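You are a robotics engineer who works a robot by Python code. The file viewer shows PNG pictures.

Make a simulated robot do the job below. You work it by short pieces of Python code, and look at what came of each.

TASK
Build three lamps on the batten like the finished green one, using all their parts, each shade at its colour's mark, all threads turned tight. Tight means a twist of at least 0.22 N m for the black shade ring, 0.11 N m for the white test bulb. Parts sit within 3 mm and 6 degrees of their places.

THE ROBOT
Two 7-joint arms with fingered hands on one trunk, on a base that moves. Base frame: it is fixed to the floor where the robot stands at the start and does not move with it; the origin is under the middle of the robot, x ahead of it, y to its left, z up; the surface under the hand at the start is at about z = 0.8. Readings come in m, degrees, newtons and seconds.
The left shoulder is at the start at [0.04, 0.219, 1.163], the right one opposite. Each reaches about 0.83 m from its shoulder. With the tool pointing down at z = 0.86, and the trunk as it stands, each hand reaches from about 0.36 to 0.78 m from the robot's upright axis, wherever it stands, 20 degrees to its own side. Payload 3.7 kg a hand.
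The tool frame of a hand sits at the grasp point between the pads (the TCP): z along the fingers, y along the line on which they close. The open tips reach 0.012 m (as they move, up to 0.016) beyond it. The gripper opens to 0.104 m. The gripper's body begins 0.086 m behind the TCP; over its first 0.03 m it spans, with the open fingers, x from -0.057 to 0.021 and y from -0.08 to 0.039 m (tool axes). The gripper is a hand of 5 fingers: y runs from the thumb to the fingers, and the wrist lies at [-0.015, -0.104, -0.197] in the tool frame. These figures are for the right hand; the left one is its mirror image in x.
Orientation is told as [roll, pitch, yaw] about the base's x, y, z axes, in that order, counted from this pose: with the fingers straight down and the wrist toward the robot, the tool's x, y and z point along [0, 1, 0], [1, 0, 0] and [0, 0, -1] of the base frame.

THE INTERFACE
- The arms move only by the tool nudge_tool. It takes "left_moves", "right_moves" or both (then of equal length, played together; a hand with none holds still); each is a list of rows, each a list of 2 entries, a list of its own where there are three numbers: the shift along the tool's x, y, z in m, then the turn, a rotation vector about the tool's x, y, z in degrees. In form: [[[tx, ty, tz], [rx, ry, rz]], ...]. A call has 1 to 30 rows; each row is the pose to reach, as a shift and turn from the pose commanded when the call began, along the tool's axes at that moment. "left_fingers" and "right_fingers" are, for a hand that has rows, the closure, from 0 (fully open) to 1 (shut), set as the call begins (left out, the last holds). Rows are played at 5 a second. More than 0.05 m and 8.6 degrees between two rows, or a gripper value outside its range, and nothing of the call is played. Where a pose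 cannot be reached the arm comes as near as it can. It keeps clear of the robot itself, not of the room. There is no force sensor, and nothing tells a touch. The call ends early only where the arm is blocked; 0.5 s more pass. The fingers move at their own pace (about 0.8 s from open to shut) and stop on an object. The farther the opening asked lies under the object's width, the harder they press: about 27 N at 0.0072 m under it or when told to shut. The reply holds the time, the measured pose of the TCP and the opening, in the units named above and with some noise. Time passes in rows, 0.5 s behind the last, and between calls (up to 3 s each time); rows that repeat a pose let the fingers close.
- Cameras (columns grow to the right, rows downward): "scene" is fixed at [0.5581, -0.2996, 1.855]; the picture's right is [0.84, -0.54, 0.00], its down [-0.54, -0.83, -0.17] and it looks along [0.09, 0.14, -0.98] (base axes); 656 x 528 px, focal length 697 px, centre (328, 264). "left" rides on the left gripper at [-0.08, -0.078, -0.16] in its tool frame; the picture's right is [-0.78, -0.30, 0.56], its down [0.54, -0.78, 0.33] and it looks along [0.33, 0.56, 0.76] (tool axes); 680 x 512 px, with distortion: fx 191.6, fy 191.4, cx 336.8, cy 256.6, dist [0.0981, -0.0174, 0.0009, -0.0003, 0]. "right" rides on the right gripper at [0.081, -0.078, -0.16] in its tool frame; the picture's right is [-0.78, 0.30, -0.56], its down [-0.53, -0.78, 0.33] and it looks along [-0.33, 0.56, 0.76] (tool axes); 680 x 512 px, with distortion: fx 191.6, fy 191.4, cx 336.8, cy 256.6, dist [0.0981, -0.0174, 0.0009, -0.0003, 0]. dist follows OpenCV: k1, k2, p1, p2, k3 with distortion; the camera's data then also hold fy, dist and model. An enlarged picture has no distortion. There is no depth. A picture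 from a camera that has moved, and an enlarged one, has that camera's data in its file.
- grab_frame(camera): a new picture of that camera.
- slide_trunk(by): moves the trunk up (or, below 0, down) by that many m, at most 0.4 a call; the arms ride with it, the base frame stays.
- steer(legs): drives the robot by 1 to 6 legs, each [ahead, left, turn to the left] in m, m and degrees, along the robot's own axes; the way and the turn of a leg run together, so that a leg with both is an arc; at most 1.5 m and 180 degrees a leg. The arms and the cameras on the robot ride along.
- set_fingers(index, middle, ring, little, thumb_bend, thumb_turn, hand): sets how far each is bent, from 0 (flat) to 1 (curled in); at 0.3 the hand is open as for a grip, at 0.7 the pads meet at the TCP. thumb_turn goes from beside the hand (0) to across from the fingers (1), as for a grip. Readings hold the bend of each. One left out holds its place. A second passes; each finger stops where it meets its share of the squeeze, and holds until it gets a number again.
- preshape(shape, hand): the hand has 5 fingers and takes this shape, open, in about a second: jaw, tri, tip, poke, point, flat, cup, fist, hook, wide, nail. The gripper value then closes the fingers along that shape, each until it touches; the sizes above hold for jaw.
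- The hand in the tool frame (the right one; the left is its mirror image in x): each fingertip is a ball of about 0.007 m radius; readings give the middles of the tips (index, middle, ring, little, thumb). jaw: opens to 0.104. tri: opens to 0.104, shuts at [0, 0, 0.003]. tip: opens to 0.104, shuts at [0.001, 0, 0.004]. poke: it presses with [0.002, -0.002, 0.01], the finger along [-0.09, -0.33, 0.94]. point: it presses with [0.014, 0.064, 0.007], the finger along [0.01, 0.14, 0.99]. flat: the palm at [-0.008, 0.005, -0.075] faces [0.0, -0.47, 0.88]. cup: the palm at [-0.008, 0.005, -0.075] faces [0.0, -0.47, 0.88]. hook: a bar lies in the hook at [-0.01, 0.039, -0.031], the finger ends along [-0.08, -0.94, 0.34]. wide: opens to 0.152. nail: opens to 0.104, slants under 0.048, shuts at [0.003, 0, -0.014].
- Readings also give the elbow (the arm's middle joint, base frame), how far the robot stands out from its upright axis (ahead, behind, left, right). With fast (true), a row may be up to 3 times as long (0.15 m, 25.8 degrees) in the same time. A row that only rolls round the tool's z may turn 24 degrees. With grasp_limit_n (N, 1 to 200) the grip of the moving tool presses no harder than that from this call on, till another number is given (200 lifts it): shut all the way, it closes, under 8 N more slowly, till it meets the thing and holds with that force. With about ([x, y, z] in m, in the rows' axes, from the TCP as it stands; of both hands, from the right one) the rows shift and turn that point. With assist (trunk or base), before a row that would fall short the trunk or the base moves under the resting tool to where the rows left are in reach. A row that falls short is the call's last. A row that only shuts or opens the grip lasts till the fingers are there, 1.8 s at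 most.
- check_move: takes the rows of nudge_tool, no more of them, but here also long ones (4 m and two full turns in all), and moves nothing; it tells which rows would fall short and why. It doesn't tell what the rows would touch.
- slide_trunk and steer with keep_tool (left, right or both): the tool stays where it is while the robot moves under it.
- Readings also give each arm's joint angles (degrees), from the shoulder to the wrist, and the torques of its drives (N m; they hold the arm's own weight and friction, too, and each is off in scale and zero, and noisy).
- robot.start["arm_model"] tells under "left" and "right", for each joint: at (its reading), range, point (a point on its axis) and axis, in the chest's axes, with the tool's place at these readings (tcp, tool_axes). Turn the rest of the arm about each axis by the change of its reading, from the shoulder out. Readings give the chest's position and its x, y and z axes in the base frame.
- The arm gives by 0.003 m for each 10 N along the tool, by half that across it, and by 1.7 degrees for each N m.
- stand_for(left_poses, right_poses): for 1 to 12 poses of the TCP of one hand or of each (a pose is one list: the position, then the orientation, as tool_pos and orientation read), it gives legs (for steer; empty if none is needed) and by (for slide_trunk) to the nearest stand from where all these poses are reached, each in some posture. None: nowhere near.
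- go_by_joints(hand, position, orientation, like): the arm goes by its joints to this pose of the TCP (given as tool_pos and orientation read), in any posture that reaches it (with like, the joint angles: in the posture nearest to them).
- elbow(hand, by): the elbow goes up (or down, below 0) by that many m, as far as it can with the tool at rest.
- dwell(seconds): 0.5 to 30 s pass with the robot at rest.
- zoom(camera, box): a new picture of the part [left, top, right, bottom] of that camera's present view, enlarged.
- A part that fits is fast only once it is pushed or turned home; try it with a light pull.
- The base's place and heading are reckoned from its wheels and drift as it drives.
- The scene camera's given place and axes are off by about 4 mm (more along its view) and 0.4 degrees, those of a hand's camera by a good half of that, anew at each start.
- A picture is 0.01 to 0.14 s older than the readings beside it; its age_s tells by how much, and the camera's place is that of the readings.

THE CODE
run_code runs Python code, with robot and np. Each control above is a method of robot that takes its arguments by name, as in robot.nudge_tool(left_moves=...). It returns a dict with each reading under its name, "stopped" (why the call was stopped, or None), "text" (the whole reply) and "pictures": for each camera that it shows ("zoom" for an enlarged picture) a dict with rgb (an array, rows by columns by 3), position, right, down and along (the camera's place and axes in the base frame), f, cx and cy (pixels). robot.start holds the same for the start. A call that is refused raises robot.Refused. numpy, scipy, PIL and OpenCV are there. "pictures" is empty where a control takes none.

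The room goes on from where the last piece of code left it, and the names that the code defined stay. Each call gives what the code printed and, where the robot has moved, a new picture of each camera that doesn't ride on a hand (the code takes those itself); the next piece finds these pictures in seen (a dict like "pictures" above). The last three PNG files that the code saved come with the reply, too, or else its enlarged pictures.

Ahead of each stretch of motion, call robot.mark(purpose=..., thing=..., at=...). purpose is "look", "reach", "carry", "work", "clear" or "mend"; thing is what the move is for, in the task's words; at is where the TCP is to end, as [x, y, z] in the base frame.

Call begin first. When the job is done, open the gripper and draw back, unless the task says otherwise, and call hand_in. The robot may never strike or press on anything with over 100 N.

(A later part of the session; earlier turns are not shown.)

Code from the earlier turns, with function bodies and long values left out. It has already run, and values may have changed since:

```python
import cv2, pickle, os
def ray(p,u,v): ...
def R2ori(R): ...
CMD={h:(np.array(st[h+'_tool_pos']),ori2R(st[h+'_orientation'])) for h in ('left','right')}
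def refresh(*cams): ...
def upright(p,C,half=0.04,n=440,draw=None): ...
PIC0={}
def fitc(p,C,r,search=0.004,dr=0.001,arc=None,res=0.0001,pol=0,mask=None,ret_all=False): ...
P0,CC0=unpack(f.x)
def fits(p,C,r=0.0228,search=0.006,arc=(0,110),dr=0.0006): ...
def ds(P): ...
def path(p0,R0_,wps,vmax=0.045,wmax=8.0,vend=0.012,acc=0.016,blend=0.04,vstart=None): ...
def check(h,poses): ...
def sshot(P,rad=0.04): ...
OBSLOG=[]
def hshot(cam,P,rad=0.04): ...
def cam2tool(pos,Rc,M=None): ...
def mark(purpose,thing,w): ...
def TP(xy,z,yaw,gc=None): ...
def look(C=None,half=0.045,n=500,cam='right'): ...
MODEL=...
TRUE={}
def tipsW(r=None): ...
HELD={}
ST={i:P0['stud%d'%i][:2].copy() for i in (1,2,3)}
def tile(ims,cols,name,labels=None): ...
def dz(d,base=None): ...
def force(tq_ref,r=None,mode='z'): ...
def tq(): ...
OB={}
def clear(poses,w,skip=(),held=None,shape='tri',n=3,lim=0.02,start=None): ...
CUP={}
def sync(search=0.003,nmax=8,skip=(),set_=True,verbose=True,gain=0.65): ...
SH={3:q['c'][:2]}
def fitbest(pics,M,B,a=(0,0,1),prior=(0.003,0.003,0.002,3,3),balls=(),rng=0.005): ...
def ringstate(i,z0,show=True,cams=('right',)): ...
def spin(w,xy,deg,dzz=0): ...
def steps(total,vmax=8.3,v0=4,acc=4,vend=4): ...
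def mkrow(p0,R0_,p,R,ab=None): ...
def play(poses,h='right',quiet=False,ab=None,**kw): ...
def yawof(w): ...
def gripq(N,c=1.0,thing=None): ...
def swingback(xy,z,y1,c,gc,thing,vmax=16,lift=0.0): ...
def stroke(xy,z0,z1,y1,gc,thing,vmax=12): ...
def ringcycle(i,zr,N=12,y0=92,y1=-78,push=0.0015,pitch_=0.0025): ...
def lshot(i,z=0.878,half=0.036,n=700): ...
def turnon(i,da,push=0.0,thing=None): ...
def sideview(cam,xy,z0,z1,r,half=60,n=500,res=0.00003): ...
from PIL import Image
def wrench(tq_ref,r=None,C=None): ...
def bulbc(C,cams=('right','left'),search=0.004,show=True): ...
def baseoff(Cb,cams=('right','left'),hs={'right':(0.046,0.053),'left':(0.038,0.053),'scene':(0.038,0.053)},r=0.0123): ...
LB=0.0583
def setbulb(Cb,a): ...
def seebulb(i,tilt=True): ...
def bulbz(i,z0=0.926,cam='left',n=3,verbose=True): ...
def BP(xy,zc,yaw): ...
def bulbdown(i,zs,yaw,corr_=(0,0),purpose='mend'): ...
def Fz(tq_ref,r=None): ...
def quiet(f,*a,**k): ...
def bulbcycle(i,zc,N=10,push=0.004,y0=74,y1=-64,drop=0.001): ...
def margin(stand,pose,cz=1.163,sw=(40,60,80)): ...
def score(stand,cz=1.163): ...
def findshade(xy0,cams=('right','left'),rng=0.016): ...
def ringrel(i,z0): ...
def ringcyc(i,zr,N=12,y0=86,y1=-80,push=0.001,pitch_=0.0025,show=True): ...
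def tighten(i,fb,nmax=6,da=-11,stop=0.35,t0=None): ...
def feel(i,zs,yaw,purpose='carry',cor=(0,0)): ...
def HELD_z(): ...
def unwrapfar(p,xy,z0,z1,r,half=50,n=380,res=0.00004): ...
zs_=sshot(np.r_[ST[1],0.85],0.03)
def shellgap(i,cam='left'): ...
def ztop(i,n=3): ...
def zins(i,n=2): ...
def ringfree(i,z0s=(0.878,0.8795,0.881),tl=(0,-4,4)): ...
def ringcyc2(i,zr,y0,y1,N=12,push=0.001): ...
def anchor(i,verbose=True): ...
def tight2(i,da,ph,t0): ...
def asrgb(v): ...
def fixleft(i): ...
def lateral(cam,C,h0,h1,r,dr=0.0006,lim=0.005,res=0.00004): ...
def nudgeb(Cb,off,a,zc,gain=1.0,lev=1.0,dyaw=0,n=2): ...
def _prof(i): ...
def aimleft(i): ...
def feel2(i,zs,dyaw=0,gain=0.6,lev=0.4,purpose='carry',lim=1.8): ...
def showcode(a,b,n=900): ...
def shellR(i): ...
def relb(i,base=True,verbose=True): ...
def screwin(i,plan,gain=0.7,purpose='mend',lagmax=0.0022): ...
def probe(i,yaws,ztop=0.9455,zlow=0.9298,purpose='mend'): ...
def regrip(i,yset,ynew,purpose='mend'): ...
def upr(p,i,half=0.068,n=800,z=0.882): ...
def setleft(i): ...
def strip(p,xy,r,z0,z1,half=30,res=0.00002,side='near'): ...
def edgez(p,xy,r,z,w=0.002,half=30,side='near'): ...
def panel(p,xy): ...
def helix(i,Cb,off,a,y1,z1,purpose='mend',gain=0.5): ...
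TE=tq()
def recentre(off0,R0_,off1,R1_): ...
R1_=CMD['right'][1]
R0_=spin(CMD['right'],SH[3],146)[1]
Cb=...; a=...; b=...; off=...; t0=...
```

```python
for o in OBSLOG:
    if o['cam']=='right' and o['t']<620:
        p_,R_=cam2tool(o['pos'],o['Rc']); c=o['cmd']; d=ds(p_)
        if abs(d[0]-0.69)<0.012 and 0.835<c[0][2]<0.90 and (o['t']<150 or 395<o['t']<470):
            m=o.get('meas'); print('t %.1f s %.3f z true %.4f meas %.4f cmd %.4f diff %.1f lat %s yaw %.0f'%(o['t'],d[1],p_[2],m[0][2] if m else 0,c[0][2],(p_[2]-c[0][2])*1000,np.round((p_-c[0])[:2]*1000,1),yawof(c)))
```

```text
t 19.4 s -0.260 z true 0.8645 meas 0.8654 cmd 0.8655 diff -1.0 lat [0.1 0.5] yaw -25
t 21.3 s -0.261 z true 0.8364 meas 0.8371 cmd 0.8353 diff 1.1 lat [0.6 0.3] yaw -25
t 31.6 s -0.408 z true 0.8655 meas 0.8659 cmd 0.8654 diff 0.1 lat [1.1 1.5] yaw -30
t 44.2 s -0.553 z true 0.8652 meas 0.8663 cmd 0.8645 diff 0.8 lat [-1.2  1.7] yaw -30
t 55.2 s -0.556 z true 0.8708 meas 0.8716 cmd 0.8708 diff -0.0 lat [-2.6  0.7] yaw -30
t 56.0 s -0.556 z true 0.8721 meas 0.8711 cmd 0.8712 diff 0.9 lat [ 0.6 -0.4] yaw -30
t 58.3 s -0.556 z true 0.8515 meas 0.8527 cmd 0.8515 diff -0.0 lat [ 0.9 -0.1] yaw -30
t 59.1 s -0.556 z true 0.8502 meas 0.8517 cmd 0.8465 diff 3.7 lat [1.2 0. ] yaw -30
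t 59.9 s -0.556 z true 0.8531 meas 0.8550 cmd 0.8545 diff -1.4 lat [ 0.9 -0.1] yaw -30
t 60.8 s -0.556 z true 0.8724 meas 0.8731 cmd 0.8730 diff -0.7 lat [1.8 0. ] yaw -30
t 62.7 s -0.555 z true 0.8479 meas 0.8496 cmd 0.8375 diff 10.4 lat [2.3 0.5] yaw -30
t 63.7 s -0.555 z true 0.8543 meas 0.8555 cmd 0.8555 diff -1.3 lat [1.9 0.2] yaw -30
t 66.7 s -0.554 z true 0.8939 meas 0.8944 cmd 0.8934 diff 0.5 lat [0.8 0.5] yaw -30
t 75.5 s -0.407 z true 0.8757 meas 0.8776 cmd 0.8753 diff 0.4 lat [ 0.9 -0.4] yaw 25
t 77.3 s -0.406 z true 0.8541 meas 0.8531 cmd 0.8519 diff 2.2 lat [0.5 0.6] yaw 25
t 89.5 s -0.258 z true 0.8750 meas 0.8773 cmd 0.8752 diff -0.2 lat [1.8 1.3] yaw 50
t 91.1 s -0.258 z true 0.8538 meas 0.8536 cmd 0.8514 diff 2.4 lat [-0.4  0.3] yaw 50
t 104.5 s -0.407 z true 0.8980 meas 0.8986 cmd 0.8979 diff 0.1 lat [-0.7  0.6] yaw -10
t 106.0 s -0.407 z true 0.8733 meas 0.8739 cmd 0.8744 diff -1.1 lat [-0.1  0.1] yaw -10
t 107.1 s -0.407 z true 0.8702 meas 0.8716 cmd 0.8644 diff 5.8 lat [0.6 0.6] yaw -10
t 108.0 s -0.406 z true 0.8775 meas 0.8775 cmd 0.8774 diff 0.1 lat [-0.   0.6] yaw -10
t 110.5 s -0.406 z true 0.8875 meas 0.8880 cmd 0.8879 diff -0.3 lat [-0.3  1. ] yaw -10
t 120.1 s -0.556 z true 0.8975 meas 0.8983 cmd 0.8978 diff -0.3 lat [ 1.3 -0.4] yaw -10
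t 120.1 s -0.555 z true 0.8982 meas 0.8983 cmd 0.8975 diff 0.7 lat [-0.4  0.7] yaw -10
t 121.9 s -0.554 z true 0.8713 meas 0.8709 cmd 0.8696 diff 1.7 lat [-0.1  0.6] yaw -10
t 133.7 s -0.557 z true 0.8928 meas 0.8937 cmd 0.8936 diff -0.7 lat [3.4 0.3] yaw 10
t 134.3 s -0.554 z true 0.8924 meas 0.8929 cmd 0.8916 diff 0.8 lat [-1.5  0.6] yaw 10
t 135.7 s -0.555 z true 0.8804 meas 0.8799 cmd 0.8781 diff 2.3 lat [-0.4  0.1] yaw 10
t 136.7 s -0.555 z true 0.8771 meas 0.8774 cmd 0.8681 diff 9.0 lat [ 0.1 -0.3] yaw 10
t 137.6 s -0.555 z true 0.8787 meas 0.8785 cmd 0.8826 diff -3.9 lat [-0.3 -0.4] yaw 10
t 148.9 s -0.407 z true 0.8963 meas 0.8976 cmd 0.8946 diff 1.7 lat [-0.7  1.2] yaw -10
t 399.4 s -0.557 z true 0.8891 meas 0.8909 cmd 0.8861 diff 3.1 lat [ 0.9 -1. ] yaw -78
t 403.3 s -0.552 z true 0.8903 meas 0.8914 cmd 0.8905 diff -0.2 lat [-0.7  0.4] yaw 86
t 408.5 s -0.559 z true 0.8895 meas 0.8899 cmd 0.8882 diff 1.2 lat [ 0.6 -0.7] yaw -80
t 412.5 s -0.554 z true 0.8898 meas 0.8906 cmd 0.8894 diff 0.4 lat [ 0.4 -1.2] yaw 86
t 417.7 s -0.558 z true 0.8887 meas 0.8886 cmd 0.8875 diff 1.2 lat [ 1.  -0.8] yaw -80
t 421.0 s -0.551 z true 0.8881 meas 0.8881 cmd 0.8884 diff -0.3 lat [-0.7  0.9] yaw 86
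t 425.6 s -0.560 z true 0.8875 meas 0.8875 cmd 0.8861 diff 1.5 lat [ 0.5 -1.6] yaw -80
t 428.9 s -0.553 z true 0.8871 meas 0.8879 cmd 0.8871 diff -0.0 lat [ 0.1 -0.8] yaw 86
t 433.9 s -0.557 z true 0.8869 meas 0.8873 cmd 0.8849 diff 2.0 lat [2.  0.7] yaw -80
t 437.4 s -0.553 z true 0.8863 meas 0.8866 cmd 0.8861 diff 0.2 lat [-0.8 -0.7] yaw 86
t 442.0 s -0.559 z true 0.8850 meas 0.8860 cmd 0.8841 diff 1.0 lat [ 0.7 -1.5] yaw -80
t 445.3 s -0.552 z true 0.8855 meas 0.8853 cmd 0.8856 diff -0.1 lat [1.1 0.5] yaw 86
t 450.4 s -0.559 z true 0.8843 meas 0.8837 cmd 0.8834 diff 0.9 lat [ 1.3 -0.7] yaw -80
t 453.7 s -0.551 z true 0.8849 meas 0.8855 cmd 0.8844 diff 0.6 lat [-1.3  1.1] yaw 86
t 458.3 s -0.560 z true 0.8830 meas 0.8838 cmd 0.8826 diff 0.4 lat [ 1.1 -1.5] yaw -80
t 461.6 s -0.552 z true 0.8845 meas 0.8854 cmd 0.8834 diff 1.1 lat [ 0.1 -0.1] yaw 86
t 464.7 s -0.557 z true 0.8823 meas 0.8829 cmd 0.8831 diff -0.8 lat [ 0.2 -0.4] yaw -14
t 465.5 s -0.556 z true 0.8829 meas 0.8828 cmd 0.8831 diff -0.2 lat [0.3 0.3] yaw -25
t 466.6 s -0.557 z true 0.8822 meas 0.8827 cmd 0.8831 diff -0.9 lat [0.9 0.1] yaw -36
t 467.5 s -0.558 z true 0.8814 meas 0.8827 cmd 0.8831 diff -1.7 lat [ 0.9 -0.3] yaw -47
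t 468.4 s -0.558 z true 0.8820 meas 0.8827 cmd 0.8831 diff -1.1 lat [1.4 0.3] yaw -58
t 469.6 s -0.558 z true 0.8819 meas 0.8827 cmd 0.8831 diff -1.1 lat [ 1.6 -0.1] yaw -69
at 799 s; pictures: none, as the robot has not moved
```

```python
for o in OBSLOG:
    if o['cam']=='right' and (148<o['t']<156 or 486<o['t']<540 or 565<o['t']<600):
        p_,R_=cam2tool(o['pos'],o['Rc']); c=o['cmd']; d=ds(p_)
        if abs(d[0]-0.69)<0.012 and 0.835<c[0][2]<0.925:
            m=o.get('meas'); print('t %.1f s %.3f z true %.4f meas %.4f cmd %.4f diff %.1f lat %s pos %s yaw %.0f tilt %s'%(o['t'],d[1],p_[2],m[0][2] if m else 0,c[0][2],(p_[2]-c[0][2])*1000,np.round((p_-c[0])[:2]*1000,1),np.round(p_[:2]*1000,1),yawof(c),np.round(R2ori(R_)[:2],1)))
print(ST,SH)
```

```text
t 148.9 s -0.407 z true 0.8963 meas 0.8976 cmd 0.8946 diff 1.7 lat [-0.7  1.2] pos [ 777.5 -200.4] yaw -10 tilt [ 2.  -0.9]
t 150.4 s -0.409 z true 0.8810 meas 0.8806 cmd 0.8792 diff 1.8 lat [ 0.3 -0.9] pos [ 778.7 -202.1] yaw -10 tilt [ 2. -1.]
t 151.3 s -0.409 z true 0.8779 meas 0.8791 cmd 0.8692 diff 8.7 lat [ 0.5 -0.7] pos [ 778.9 -202. ] yaw -10 tilt [ 2.1 -1.5]
t 152.2 s -0.409 z true 0.8795 meas 0.8796 cmd 0.8837 diff -4.2 lat [ 0.5 -0.7] pos [ 778.9 -201.9] yaw -10 tilt [ 2.3 -0.9]
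t 503.7 s -0.256 z true 0.9002 meas 0.9015 cmd 0.8994 diff 0.8 lat [1.1 1. ] pos [735.9 -55.7] yaw 35 tilt [-0.4 -0.1]
t 506.0 s -0.257 z true 0.8705 meas 0.8715 cmd 0.8690 diff 1.5 lat [0.3 0.6] pos [735.7 -56.1] yaw 35 tilt [-0.9 -0.8]
t 514.5 s -0.258 z true 0.8941 meas 0.8958 cmd 0.8941 diff -0.0 lat [-0.5 -0.4] pos [738.2 -56.4] yaw 35 tilt [ 0.2 -0.6]
t 516.3 s -0.258 z true 0.8793 meas 0.8786 cmd 0.8769 diff 2.4 lat [0.7 0.3] pos [740.2 -56.3] yaw 35 tilt [-0.3 -0.8]
t 517.7 s -0.256 z true 0.8738 meas 0.8747 cmd 0.8624 diff 11.4 lat [0.3 2. ] pos [739.4 -54.9] yaw 35 tilt [-0.5 -1.4]
t 518.8 s -0.258 z true 0.8820 meas 0.8840 cmd 0.8829 diff -0.8 lat [0.2 0.6] pos [739.2 -56.2] yaw 35 tilt [-0.5 -0.9]
t 519.8 s -0.258 z true 0.8918 meas 0.8928 cmd 0.8915 diff 0.3 lat [ 1.2 -0.1] pos [738.5 -57. ] yaw 35 tilt [-0.1 -1.2]
t 521.8 s -0.257 z true 0.8773 meas 0.8783 cmd 0.8771 diff 0.2 lat [-0.2  0. ] pos [737.8 -56.1] yaw 35 tilt [-1. -2.]
t 524.3 s -0.258 z true 0.8866 meas 0.8877 cmd 0.8875 diff -0.9 lat [-0.7  0. ] pos [737.2 -56.9] yaw 35 tilt [-0.1 -0.1]
t 527.5 s -0.257 z true 0.8838 meas 0.8842 cmd 0.8749 diff 8.8 lat [0.2 0.9] pos [737.6 -56. ] yaw 35 tilt [-0.2 -0.4]
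t 528.5 s -0.256 z true 0.8802 meas 0.8805 cmd 0.8659 diff 14.3 lat [0.5 1.6] pos [738.  -55.3] yaw 35 tilt [-0.2 -0.8]
t 529.6 s -0.257 z true 0.8824 meas 0.8850 cmd 0.8846 diff -2.2 lat [0.1 0.5] pos [737.5 -56.3] yaw 35 tilt [-0.1 -0. ]
t 568.2 s -0.257 z true 0.9133 meas 0.9138 cmd 0.9142 diff -1.0 lat [0.7 1.6] pos [738.4 -55.5] yaw 90 tilt [0. 0.]
t 570.3 s -0.258 z true 0.8894 meas 0.8904 cmd 0.8897 diff -0.2 lat [-0.   0.2] pos [737.2 -56.9] yaw 90 tilt [-0.7  0.1]
t 571.5 s -0.257 z true 0.8913 meas 0.8917 cmd 0.8904 diff 0.9 lat [-0.3  0.3] pos [737.1 -56.3] yaw 86 tilt [4.1 4.7]
t 572.4 s -0.258 z true 0.8869 meas 0.8870 cmd 0.8858 diff 1.1 lat [0.1 0.7] pos [737.8 -56.6] yaw 86 tilt [4.1 6.1]
t 576.7 s -0.259 z true 0.8875 meas 0.8868 cmd 0.8844 diff 3.1 lat [0.5 2.8] pos [736.6 -57.9] yaw -70 tilt [4.7 5.8]
t 582.4 s -0.256 z true 0.8901 meas 0.8924 cmd 0.8906 diff -0.5 lat [-1.2  0.1] pos [735.  -55.9] yaw 90 tilt [ 0.2 -0.3]
t 591.4 s -0.258 z true 0.8899 meas 0.8900 cmd 0.8895 diff 0.4 lat [-1.1 -1.3] pos [735.1 -57.3] yaw 92 tilt [0.2 0. ]
t 599.7 s -0.257 z true 0.8892 meas 0.8892 cmd 0.8883 diff 0.9 lat [-0.5 -0.7] pos [735.7 -56.7] yaw 92 tilt [-0.2  0. ]
{1: array([ 0.7363, -0.0588]), 2: array([ 0.777, -0.201]), 3: array([ 0.8178, -0.3432])} {3: array([ 0.8179, -0.3431]), 2: array([ 0.7772, -0.2009]), 0: array([0.6959, 0.0834]), 1: array([ 0.7365, -0.0588])}
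at 799 s; pictures: none, as the robot has not moved
```

```python
def getp(k): 
    v=PIC0[k]; return v if isinstance(v,dict) else [u for u in v if isinstance(u,dict)][0]
out=[]; big=[]
for k in ('cupA','cupB','cupC'):
    for c in ('scene','left','right'):
        p_=getp((k,c)); v=P0[k]-p_['position']; el=np.degrees(np.arctan2(-v[2],np.linalg.norm(v[:2])))
        try: f=fitbest([p_],MODEL['cup'][:3],np.r_[P0[k][:2],0.8],prior=(0.004,0.004,0.0001,0.1,0.1))
        except Exception as e: print(k,c,'fail'); continue
        print(k,c,'elev %.0f dist %.2f inl %.2f'%(el,np.linalg.norm(v),f['inl']))
        if el>50 and f['inl']>0.8:
            im=unwrapfar(p_,f['B'][:2],0.798,0.832,0.0157,half=40,n=300)[:845]; out.append(np.clip(255*(im/255.)**1.3,0,255).astype(np.uint8)); big.append(upright(p_,np.r_[f['B'][:2],0.815],0.026,600)['rgb'])
out.append(unwrapfar(zs_,CUP[1],0.830,0.864,0.0157,half=40,n=300)[:845]); big.append(upright(zs_,np.r_[CUP[1],0.847],0.026,600)['rgb'])
Image.fromarray(np.hstack(out)).save('a.png'); tile(big,3,'b.png')
```

```text
cupA scene elev 86 dist 1.03 inl 0.99
cupA left elev 62 dist 0.52 inl 1.00
cupA right elev 62 dist 0.50 inl 1.00
cupB scene elev 88 dist 1.03 inl 0.97
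cupB left elev 56 dist 0.56 inl 1.00
cupB right elev 57 dist 0.52 inl 1.00
cupC scene elev 69 dist 1.10 inl 1.00
cupC left elev 35 dist 0.81 inl 1.00
cupC right elev 34 dist 0.79 inl 0.98
at 799 s; pictures: b.png
```

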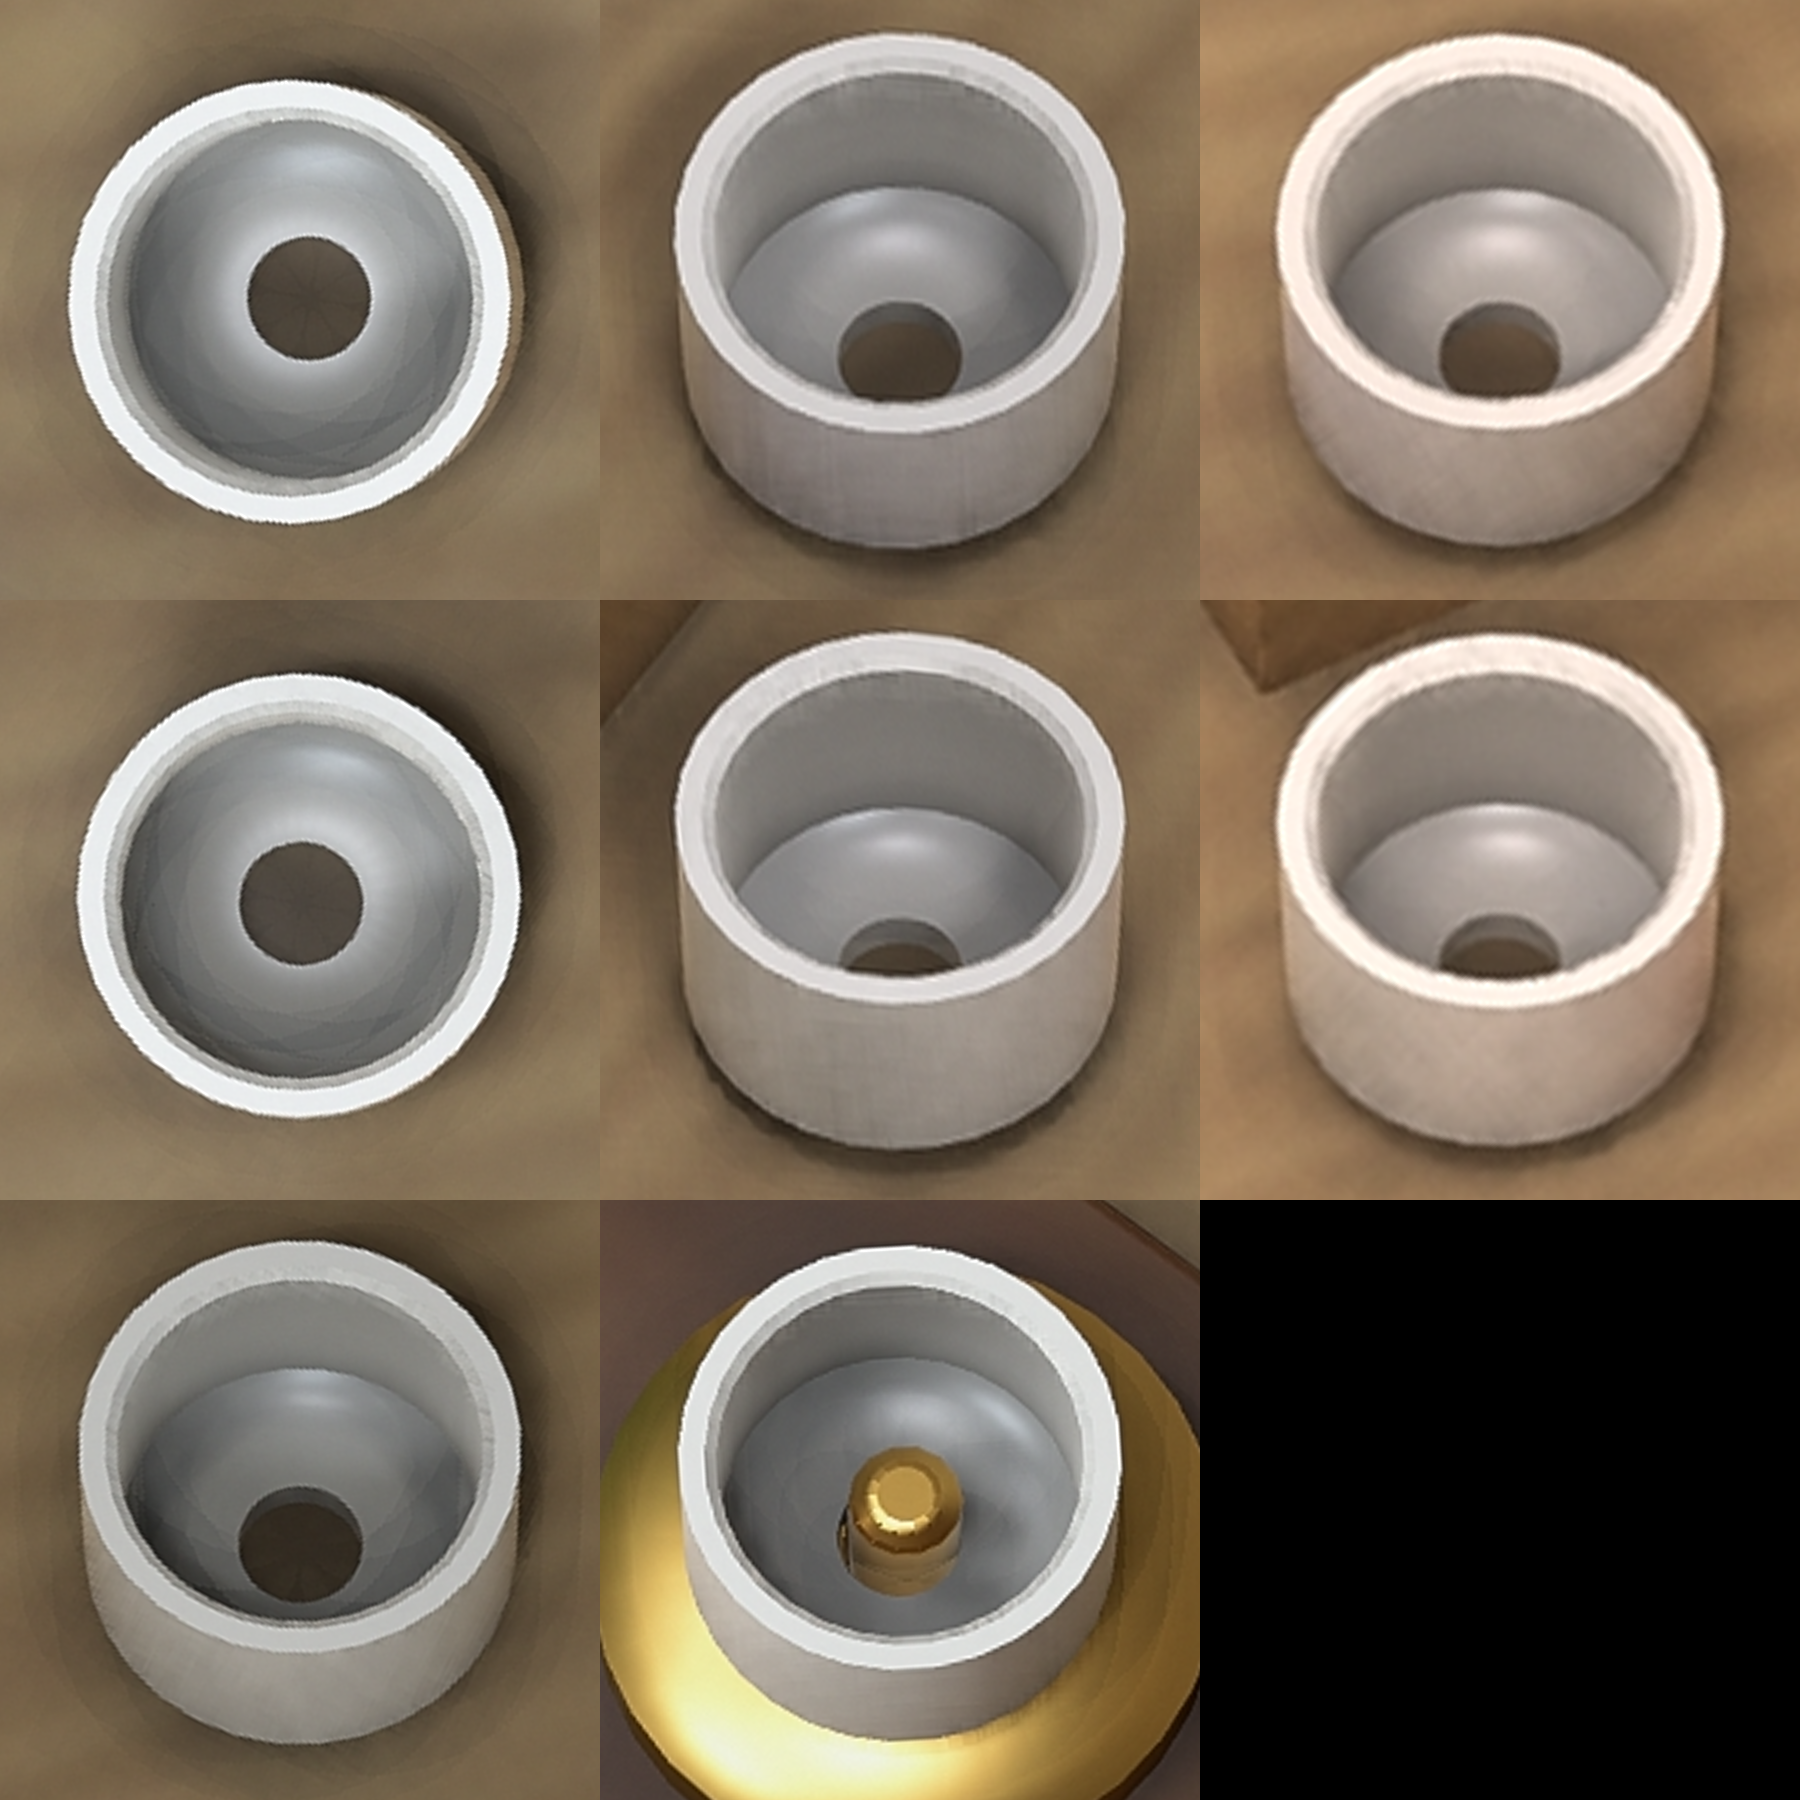

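```python
ims=[]
for box in ([60,200,280,377],[200,10,420,187],[220,330,440,507],[430,150,650,327]):
    z=robot.zoom(camera='scene',box=box)['pictures']['zoom']['rgb']; ims.append(cv2.resize(z,(800,644)))
tile(ims,2,'a.png')
o=robot.grab_frame(camera='left')['pictures']['left']['rgb']; o2=robot.grab_frame(camera='right')['pictures']['right']['rgb']
Image.fromarray(np.hstack([cv2.resize(np.rot90(o,-1).copy(),None,fx=1.6,fy=1.6),cv2.resize(np.rot90(o2,1).copy(),None,fx=1.6,fy=1.6)])).save('b.png')
```

```text
at 799 s; pictures: a.png, b.png
```

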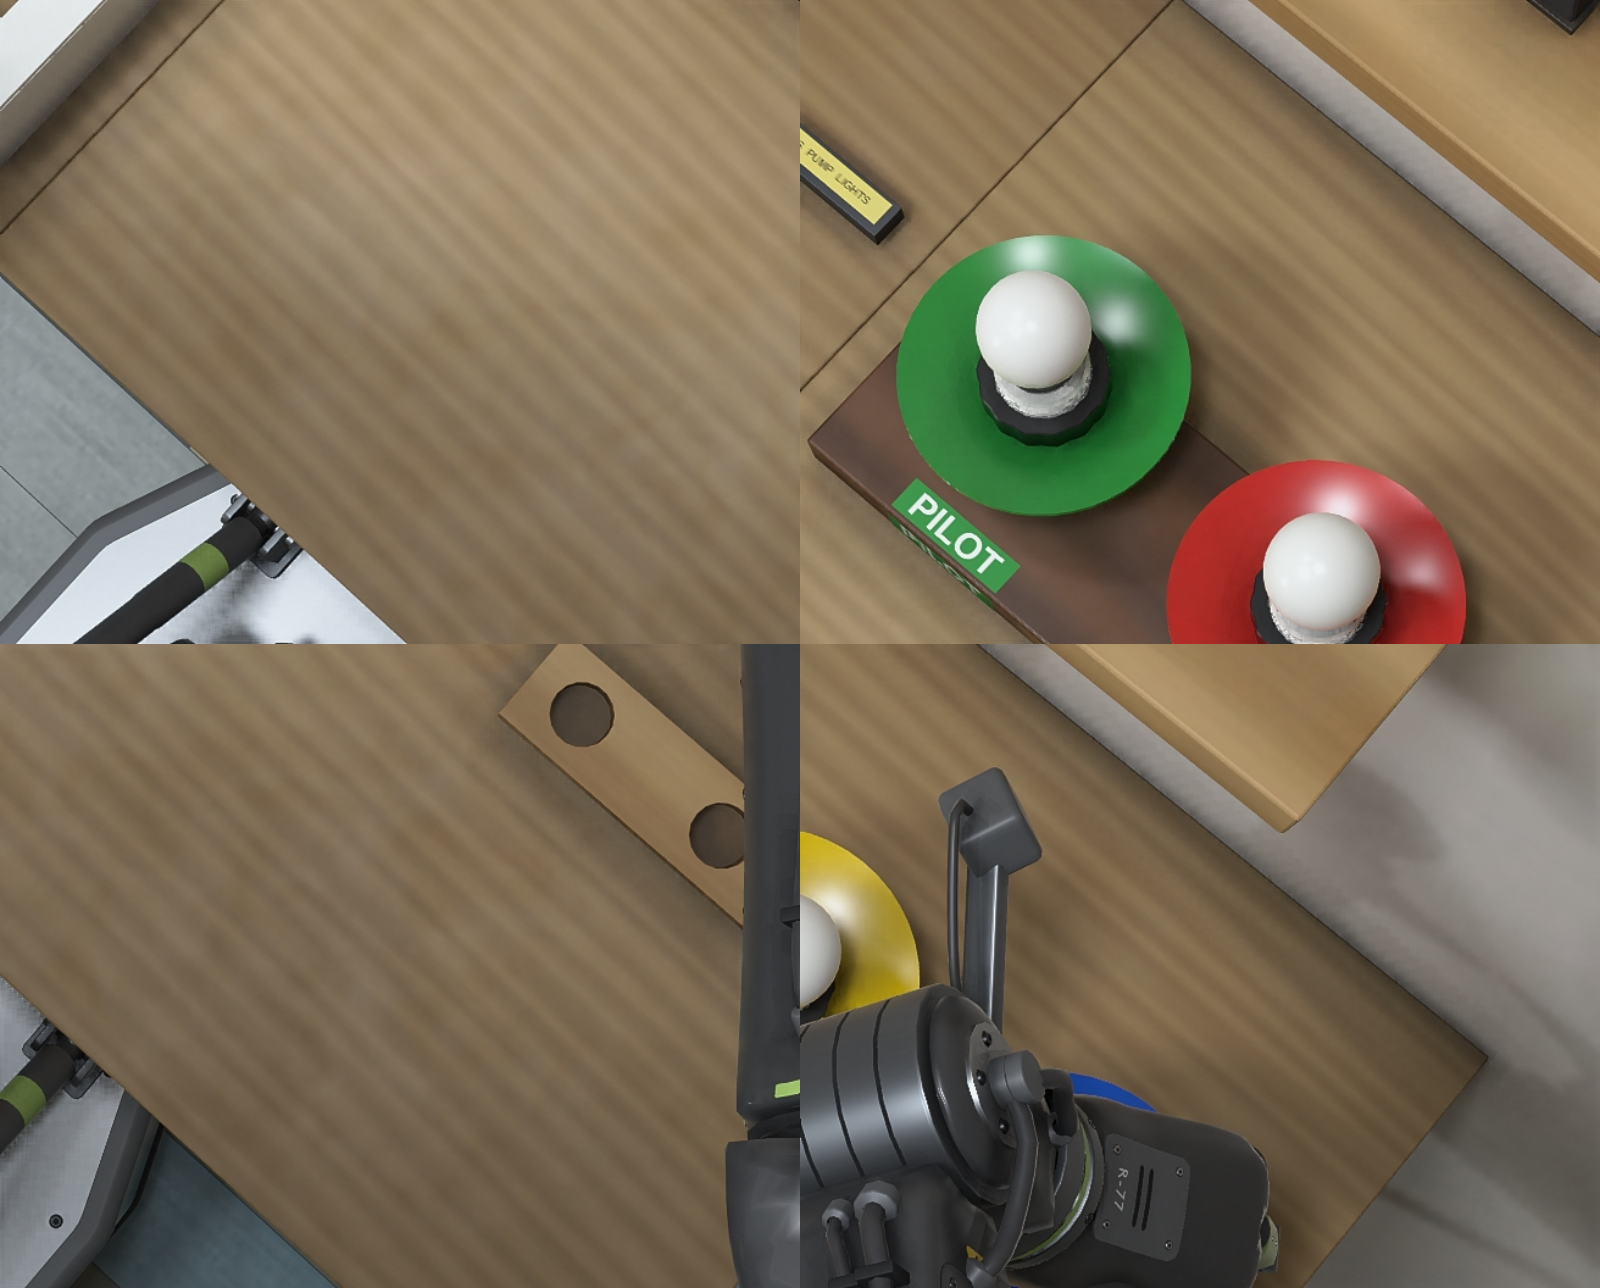

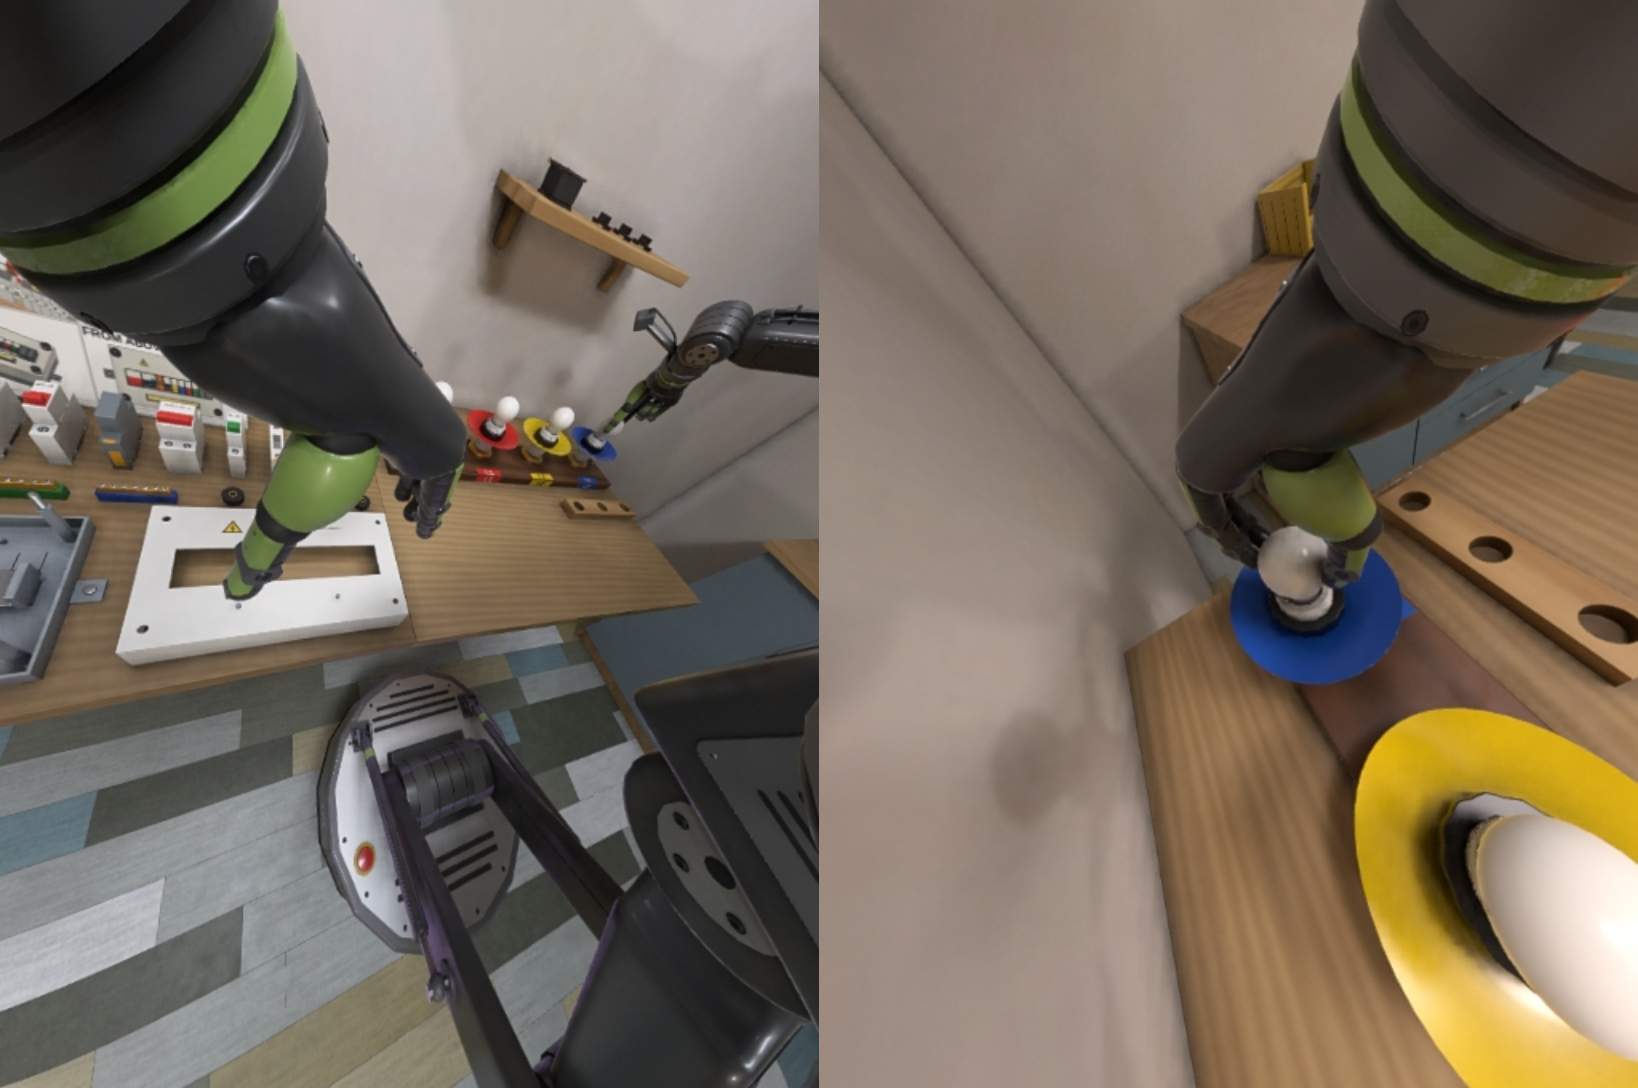

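```python
print(P0['bulb1'],P0['bulb2'],P0['bulb3']); refresh('scene')
RK={}
for k in ('bulb1','bulb2'):
    q=fitc(sshot(np.r_[P0[k][:2],0.817],0.03),np.r_[P0[k][:2],0.817],0.0145,0.003,0.002); RK[k]=q['c'][:2]; print(k,(q['c'][:2]-P0[k][:2])*1000,q['r'],q['n'],q['rms'])
Cb,off,a,ims=relb(3,base=False); HELD['B']=HELD['C']-HELD['a']*LB; print(HELD)
b=CMD['right']; xy=RK['bulb2']
w1=spin(dz(0.016,b),SH[3],14); w1=(w1[0]-np.r_[off,0],w1[1]); w2=spin(dz(0.020,w1),SH[3],22)
wps=[w1,w2,BP(0.45*SH[3]+0.55*xy,0.955,5),BP(xy,0.905,22),BP(xy,0.880,22)]
pl=path(*b,wps,vstart=0.008,vend=0.008,acc=0.012,blend=0.015,vmax=0.04); print(len(pl),check('right',pl),clear(pl[4:],0.045,held=(0.0125,0.03),skip=('table','bulbL3'),lim=0.03))
print([np.round(np.r_[((w[0]+w[1]@HELD['C'])[:2]-SH[3])*1000,(w[0]+w[1]@HELD['C'])[2]],4) for w in pl[:8]])
```

```text
[ 0.6487 -0.2969  0.8581] [ 0.669  -0.368   0.8583] [ 0.6893 -0.4391  0.8583]
bulb1 [ 0.1341 -0.0208] 0.013123752343010388 70 6.249430984733701e-05
bulb2 [ 0.29  -0.266] 0.013116975891353992 53 7.102244452522987e-05
z 0.9258 centre off [-0.92 -0.63] tip off [-0.75 -0.82] tilt [-0.2  0.2]  | C [1.03 0.97] B [] along 0.84 vs 0.61 inl 0.97 0.94
{'kind': 'bulb', 'B': array([-0.0001, -0.0021,  0.0622]), 'a': array([ 0.0058,  0.0179, -0.9998]), 'C': array([ 0.0002, -0.0011,  0.004 ])}
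14 every row is in reach {'L3': 2, 'rack': 4}
[array([-0.5784,  0.6741,  0.9279]), array([-0.3569,  0.8051,  0.9324]), array([-0.0011,  1.0048,  0.9397]), array([0.0075, 1.073 , 0.9474]), array([-0.1434,  1.0631,  0.9545]), array([-1.8441,  0.7576,  0.9611]), array([-21.38  ,  -2.8075,   0.9603]), array([-43.6041,  -6.8711,   0.9583])]
at 799 s; pictures: scene, 4107_zoom.png, 4108_zoom.png, 4109_zoom.png
```

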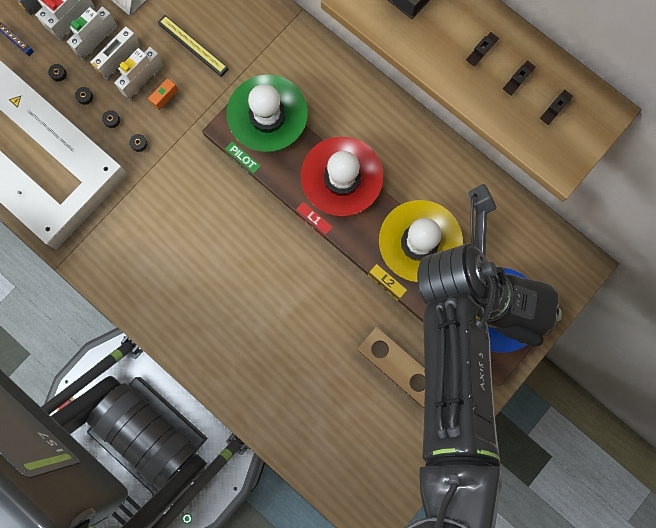

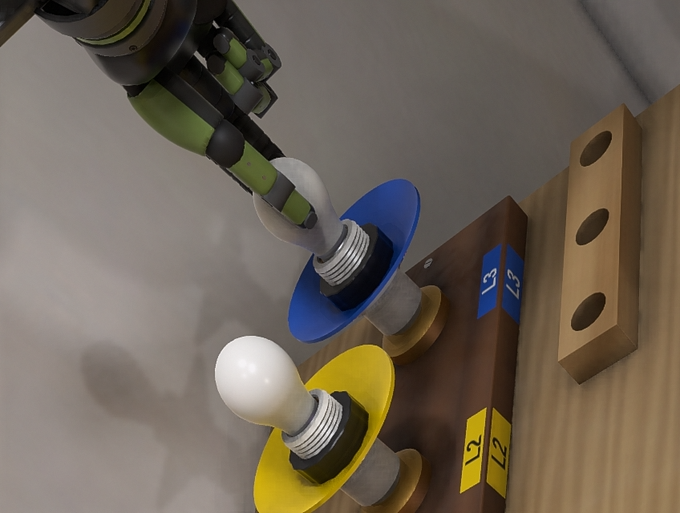

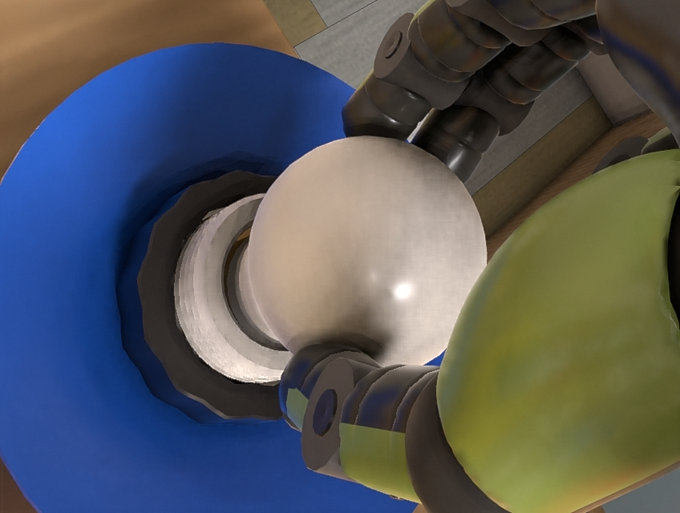

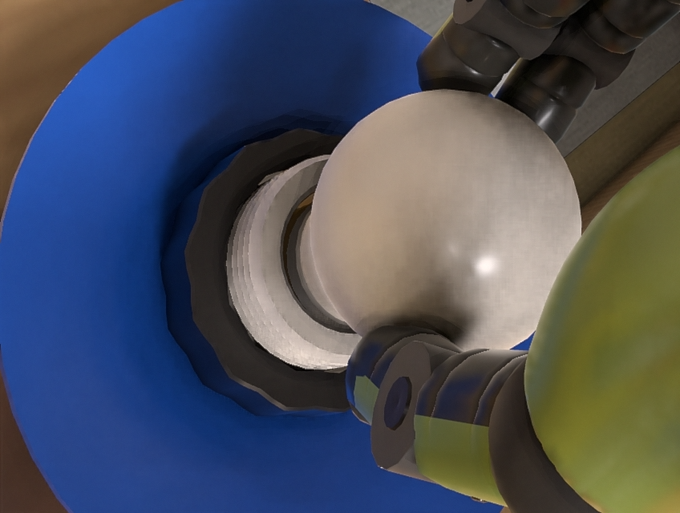

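```python
mark('mend','white test bulb',BP(xy,0.8583,22)); r=play(pl); OB.pop('bulbL3',None)
sync(); p,R=TRUE['p']
def seerack(xy):
    p,R=TRUE['p']; C0=p+R@HELD['C']; z=hshot('right',C0,0.05); f=fits(z,C0,0.0224,search=0.005,dr=0); o,d=ray(f['pic'],*f['uvc']); Cb=o+d*((C0-o)@d)
    print('centre off',np.round((Cb[:2]-xy)*1000,1),'z %.4f'%Cb[2]); return Cb
Cb=seerack(xy); Cb2=bulbc(Cb); a,ims=baseoff(Cb2); print((Cb2[:2]-xy)*1000,((Cb2-0.05*a)[:2]-xy)*1000)
tile([look(Cb-[0,0,0.045],0.04,600)[1]['rgb'],look(Cb-[0,0,0.045],0.045,600,'left')[1]['rgb']],2,'a.png')
```

```text
t=802.9 right pos [ 0.6707 -0.3676  0.8854] ori [ 0.1 -0.9 38.1] err mm [0.5 0.3 1.4] deg [-0.26 -0.04  0.11] open 0.0358 q [110.1, 81.9, -127.5, 116.7, 71.4, -36.5, 20.9] chest z 1.1584 
locate right lab2:0.2 lab1:0.1 shift [ 1.2  0.4 -0.1] [-0.    0.04  0.01] sd 0.64
true [ 0.6735 -0.3681  0.8849] [ 0.3  -0.96 38.17] minus cmd mm [ 3.26 -0.24  0.93] deg [-0.06  0.03  0.18]
centre off [ 2.2 -1.8] z 0.8804
right rms 0.00008 n 33; left rms 0.00008 n 34; centre [ 0.6717 -0.37    0.8805] gap mm [np.float64(0.21), np.float64(0.21)]
right off -0.45 mm r 0.0127; left off 0.45 mm r 0.0125; tilt deg [ 1.36 -0.7 ] cond 2.6
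[ 2.3991 -1.6942] [ 1.2125 -1.0802]
at 803 s; pictures: scene, a.png
```

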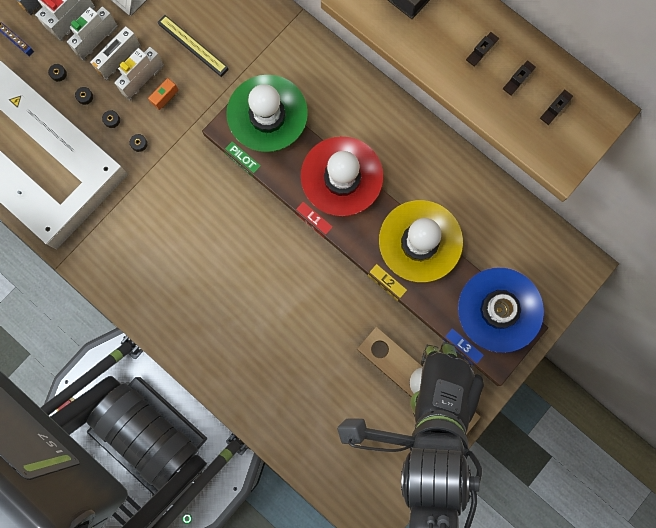

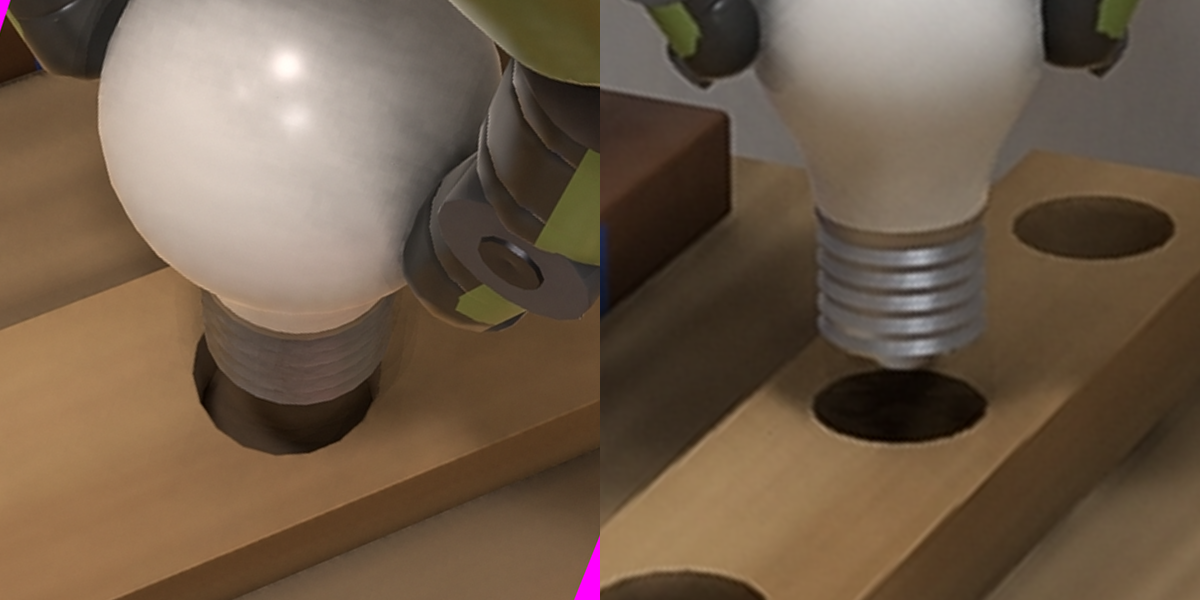

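```python
b=CMD['right']; sh=np.array([-0.0014,0.0011,0]); t0=tq()
rows=[(b[0]+sh-[0,0,d_],b[1]) for d_ in (0.003,0.007,0.011,0.016,0.020,0.0228)]; play(rows,quiet=True); print(force(t0)); quiet(sync,set_=False); Cb=seerack(xy)
assert Cb[2]<0.861
OB['bulbR']=[('s',np.r_[xy,0.8583],0.0245)]
b=CMD['right']; GP=np.array([0,0.0016,0]); YP3=45; up=dz(0.048,b); hov=TP(SH[3],0.915,YP3,gc=GP)
mark('clear','white test bulb',up); play([b,dz(0.004,b),dz(0.018,b),dz(0.036,b),up],fingers=0.42,quiet=True)
pl=path(*up,[TP(0.5*SH[3]+0.5*xy,0.93,34,gc=GP),TP(SH[3],0.928,YP3,gc=GP),hov],vend=0.008,blend=0.02); print(len(pl),check('right',pl),clear(pl,0.03,skip=('table',),lim=0.03,start=up))
mark('mend','shell on L3',TP(SH[3],0.905,YP3,gc=GP)); r=play(pl,fingers=0.865); print(r['right_fingertips']); sync(); anchor(3); quiet(setleft,3)
T=tipsW(); print(np.round((T[[0,1,4],:2]-SH[3])*1000,1),np.round(np.linalg.norm(T[[0,1,4],:2]-SH[3],axis=1)*1000,1),T[[0,1,4],2])
tile([look(np.r_[SH[3],0.895],0.04,600)[1]['rgb'],look(np.r_[SH[3],0.895],0.045,600,'left')[1]['rgb']],2,'a.png')
```

```text
Fz 1.4 | F(robot axes) [ 2.9  0.8 -1.6]
centre off [-0.3 -0.5] z 0.8578
6 every row is in reach {'L3': 10, 'bulbR': 19}
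t=808.9 right pos [ 0.8156 -0.346   0.9157] ori [-0.4 -0.2 60.5] err mm [-1.6 -1.5  0.7] deg [-0.02 -0.45 -0.49] open 0.0157 q [95.3, 56.9, -108.2, 69.9, 123.1, -48.4, -44.9] chest z 1.1587 
[[0.0085, 0.014, 0.0039], [-0.0095, 0.0147, 0.0039], [-0.0242, -0.0075, -0.0545], [-0.0364, -0.0082, -0.0622], [-0.0003, -0.0144, 0.0029]]
locate right lab3:0.3 lab2:0.6 lab1:0.2 shift [ 0.2 -0.7 -1.5] [-0.05  0.02  0.11] sd 0.44
true [ 0.8165 -0.3443  0.9147] [-0.22 -0.26 60.81] minus cmd mm [-0.68  0.17 -0.33] deg [ 0.12 -0.31 -0.18]
anchor shift [-0.2  0.3  0.9] inl 0.84 n 104 true-cmd [ 0.3  0.3 -0.7]
[[ -1.5  15.4]
 [ 14.6   7.3]
 [ -7.6 -13.7]] [15.5 16.3 15.7] [0.9102 0.9103 0.9111]
at 809 s; pictures: scene, a.png
```

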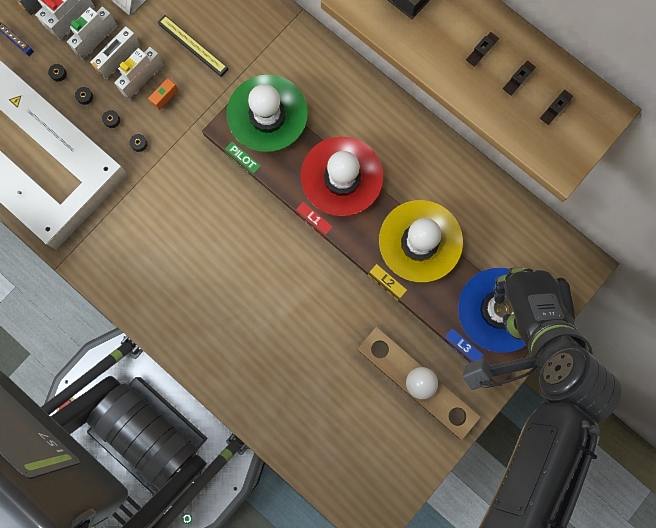

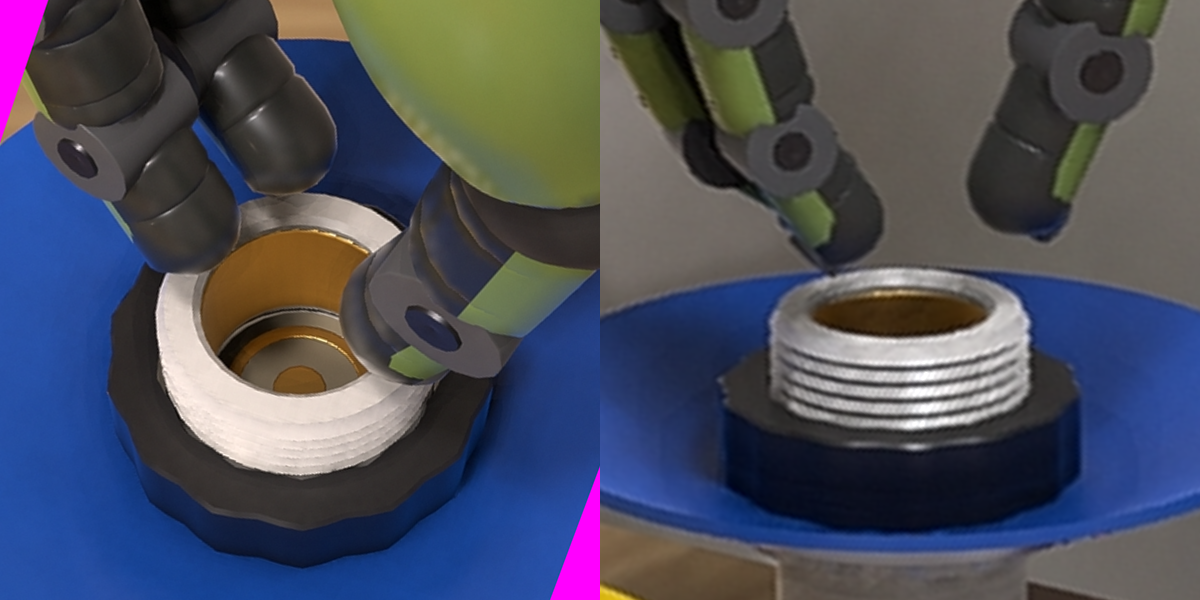

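```python
import os,time,glob
print(os.getcwd())
fs=sorted(glob.glob('*.png')+glob.glob('/tmp/*.png'),key=os.path.getmtime)
print(len(fs))
print([ (os.path.basename(f),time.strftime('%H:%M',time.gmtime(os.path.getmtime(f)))) for f in fs])
import inspect
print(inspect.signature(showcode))
```

```text
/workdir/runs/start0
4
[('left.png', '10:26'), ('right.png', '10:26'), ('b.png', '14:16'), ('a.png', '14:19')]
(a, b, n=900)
at 809 s; pictures: none, as the robot has not moved
```

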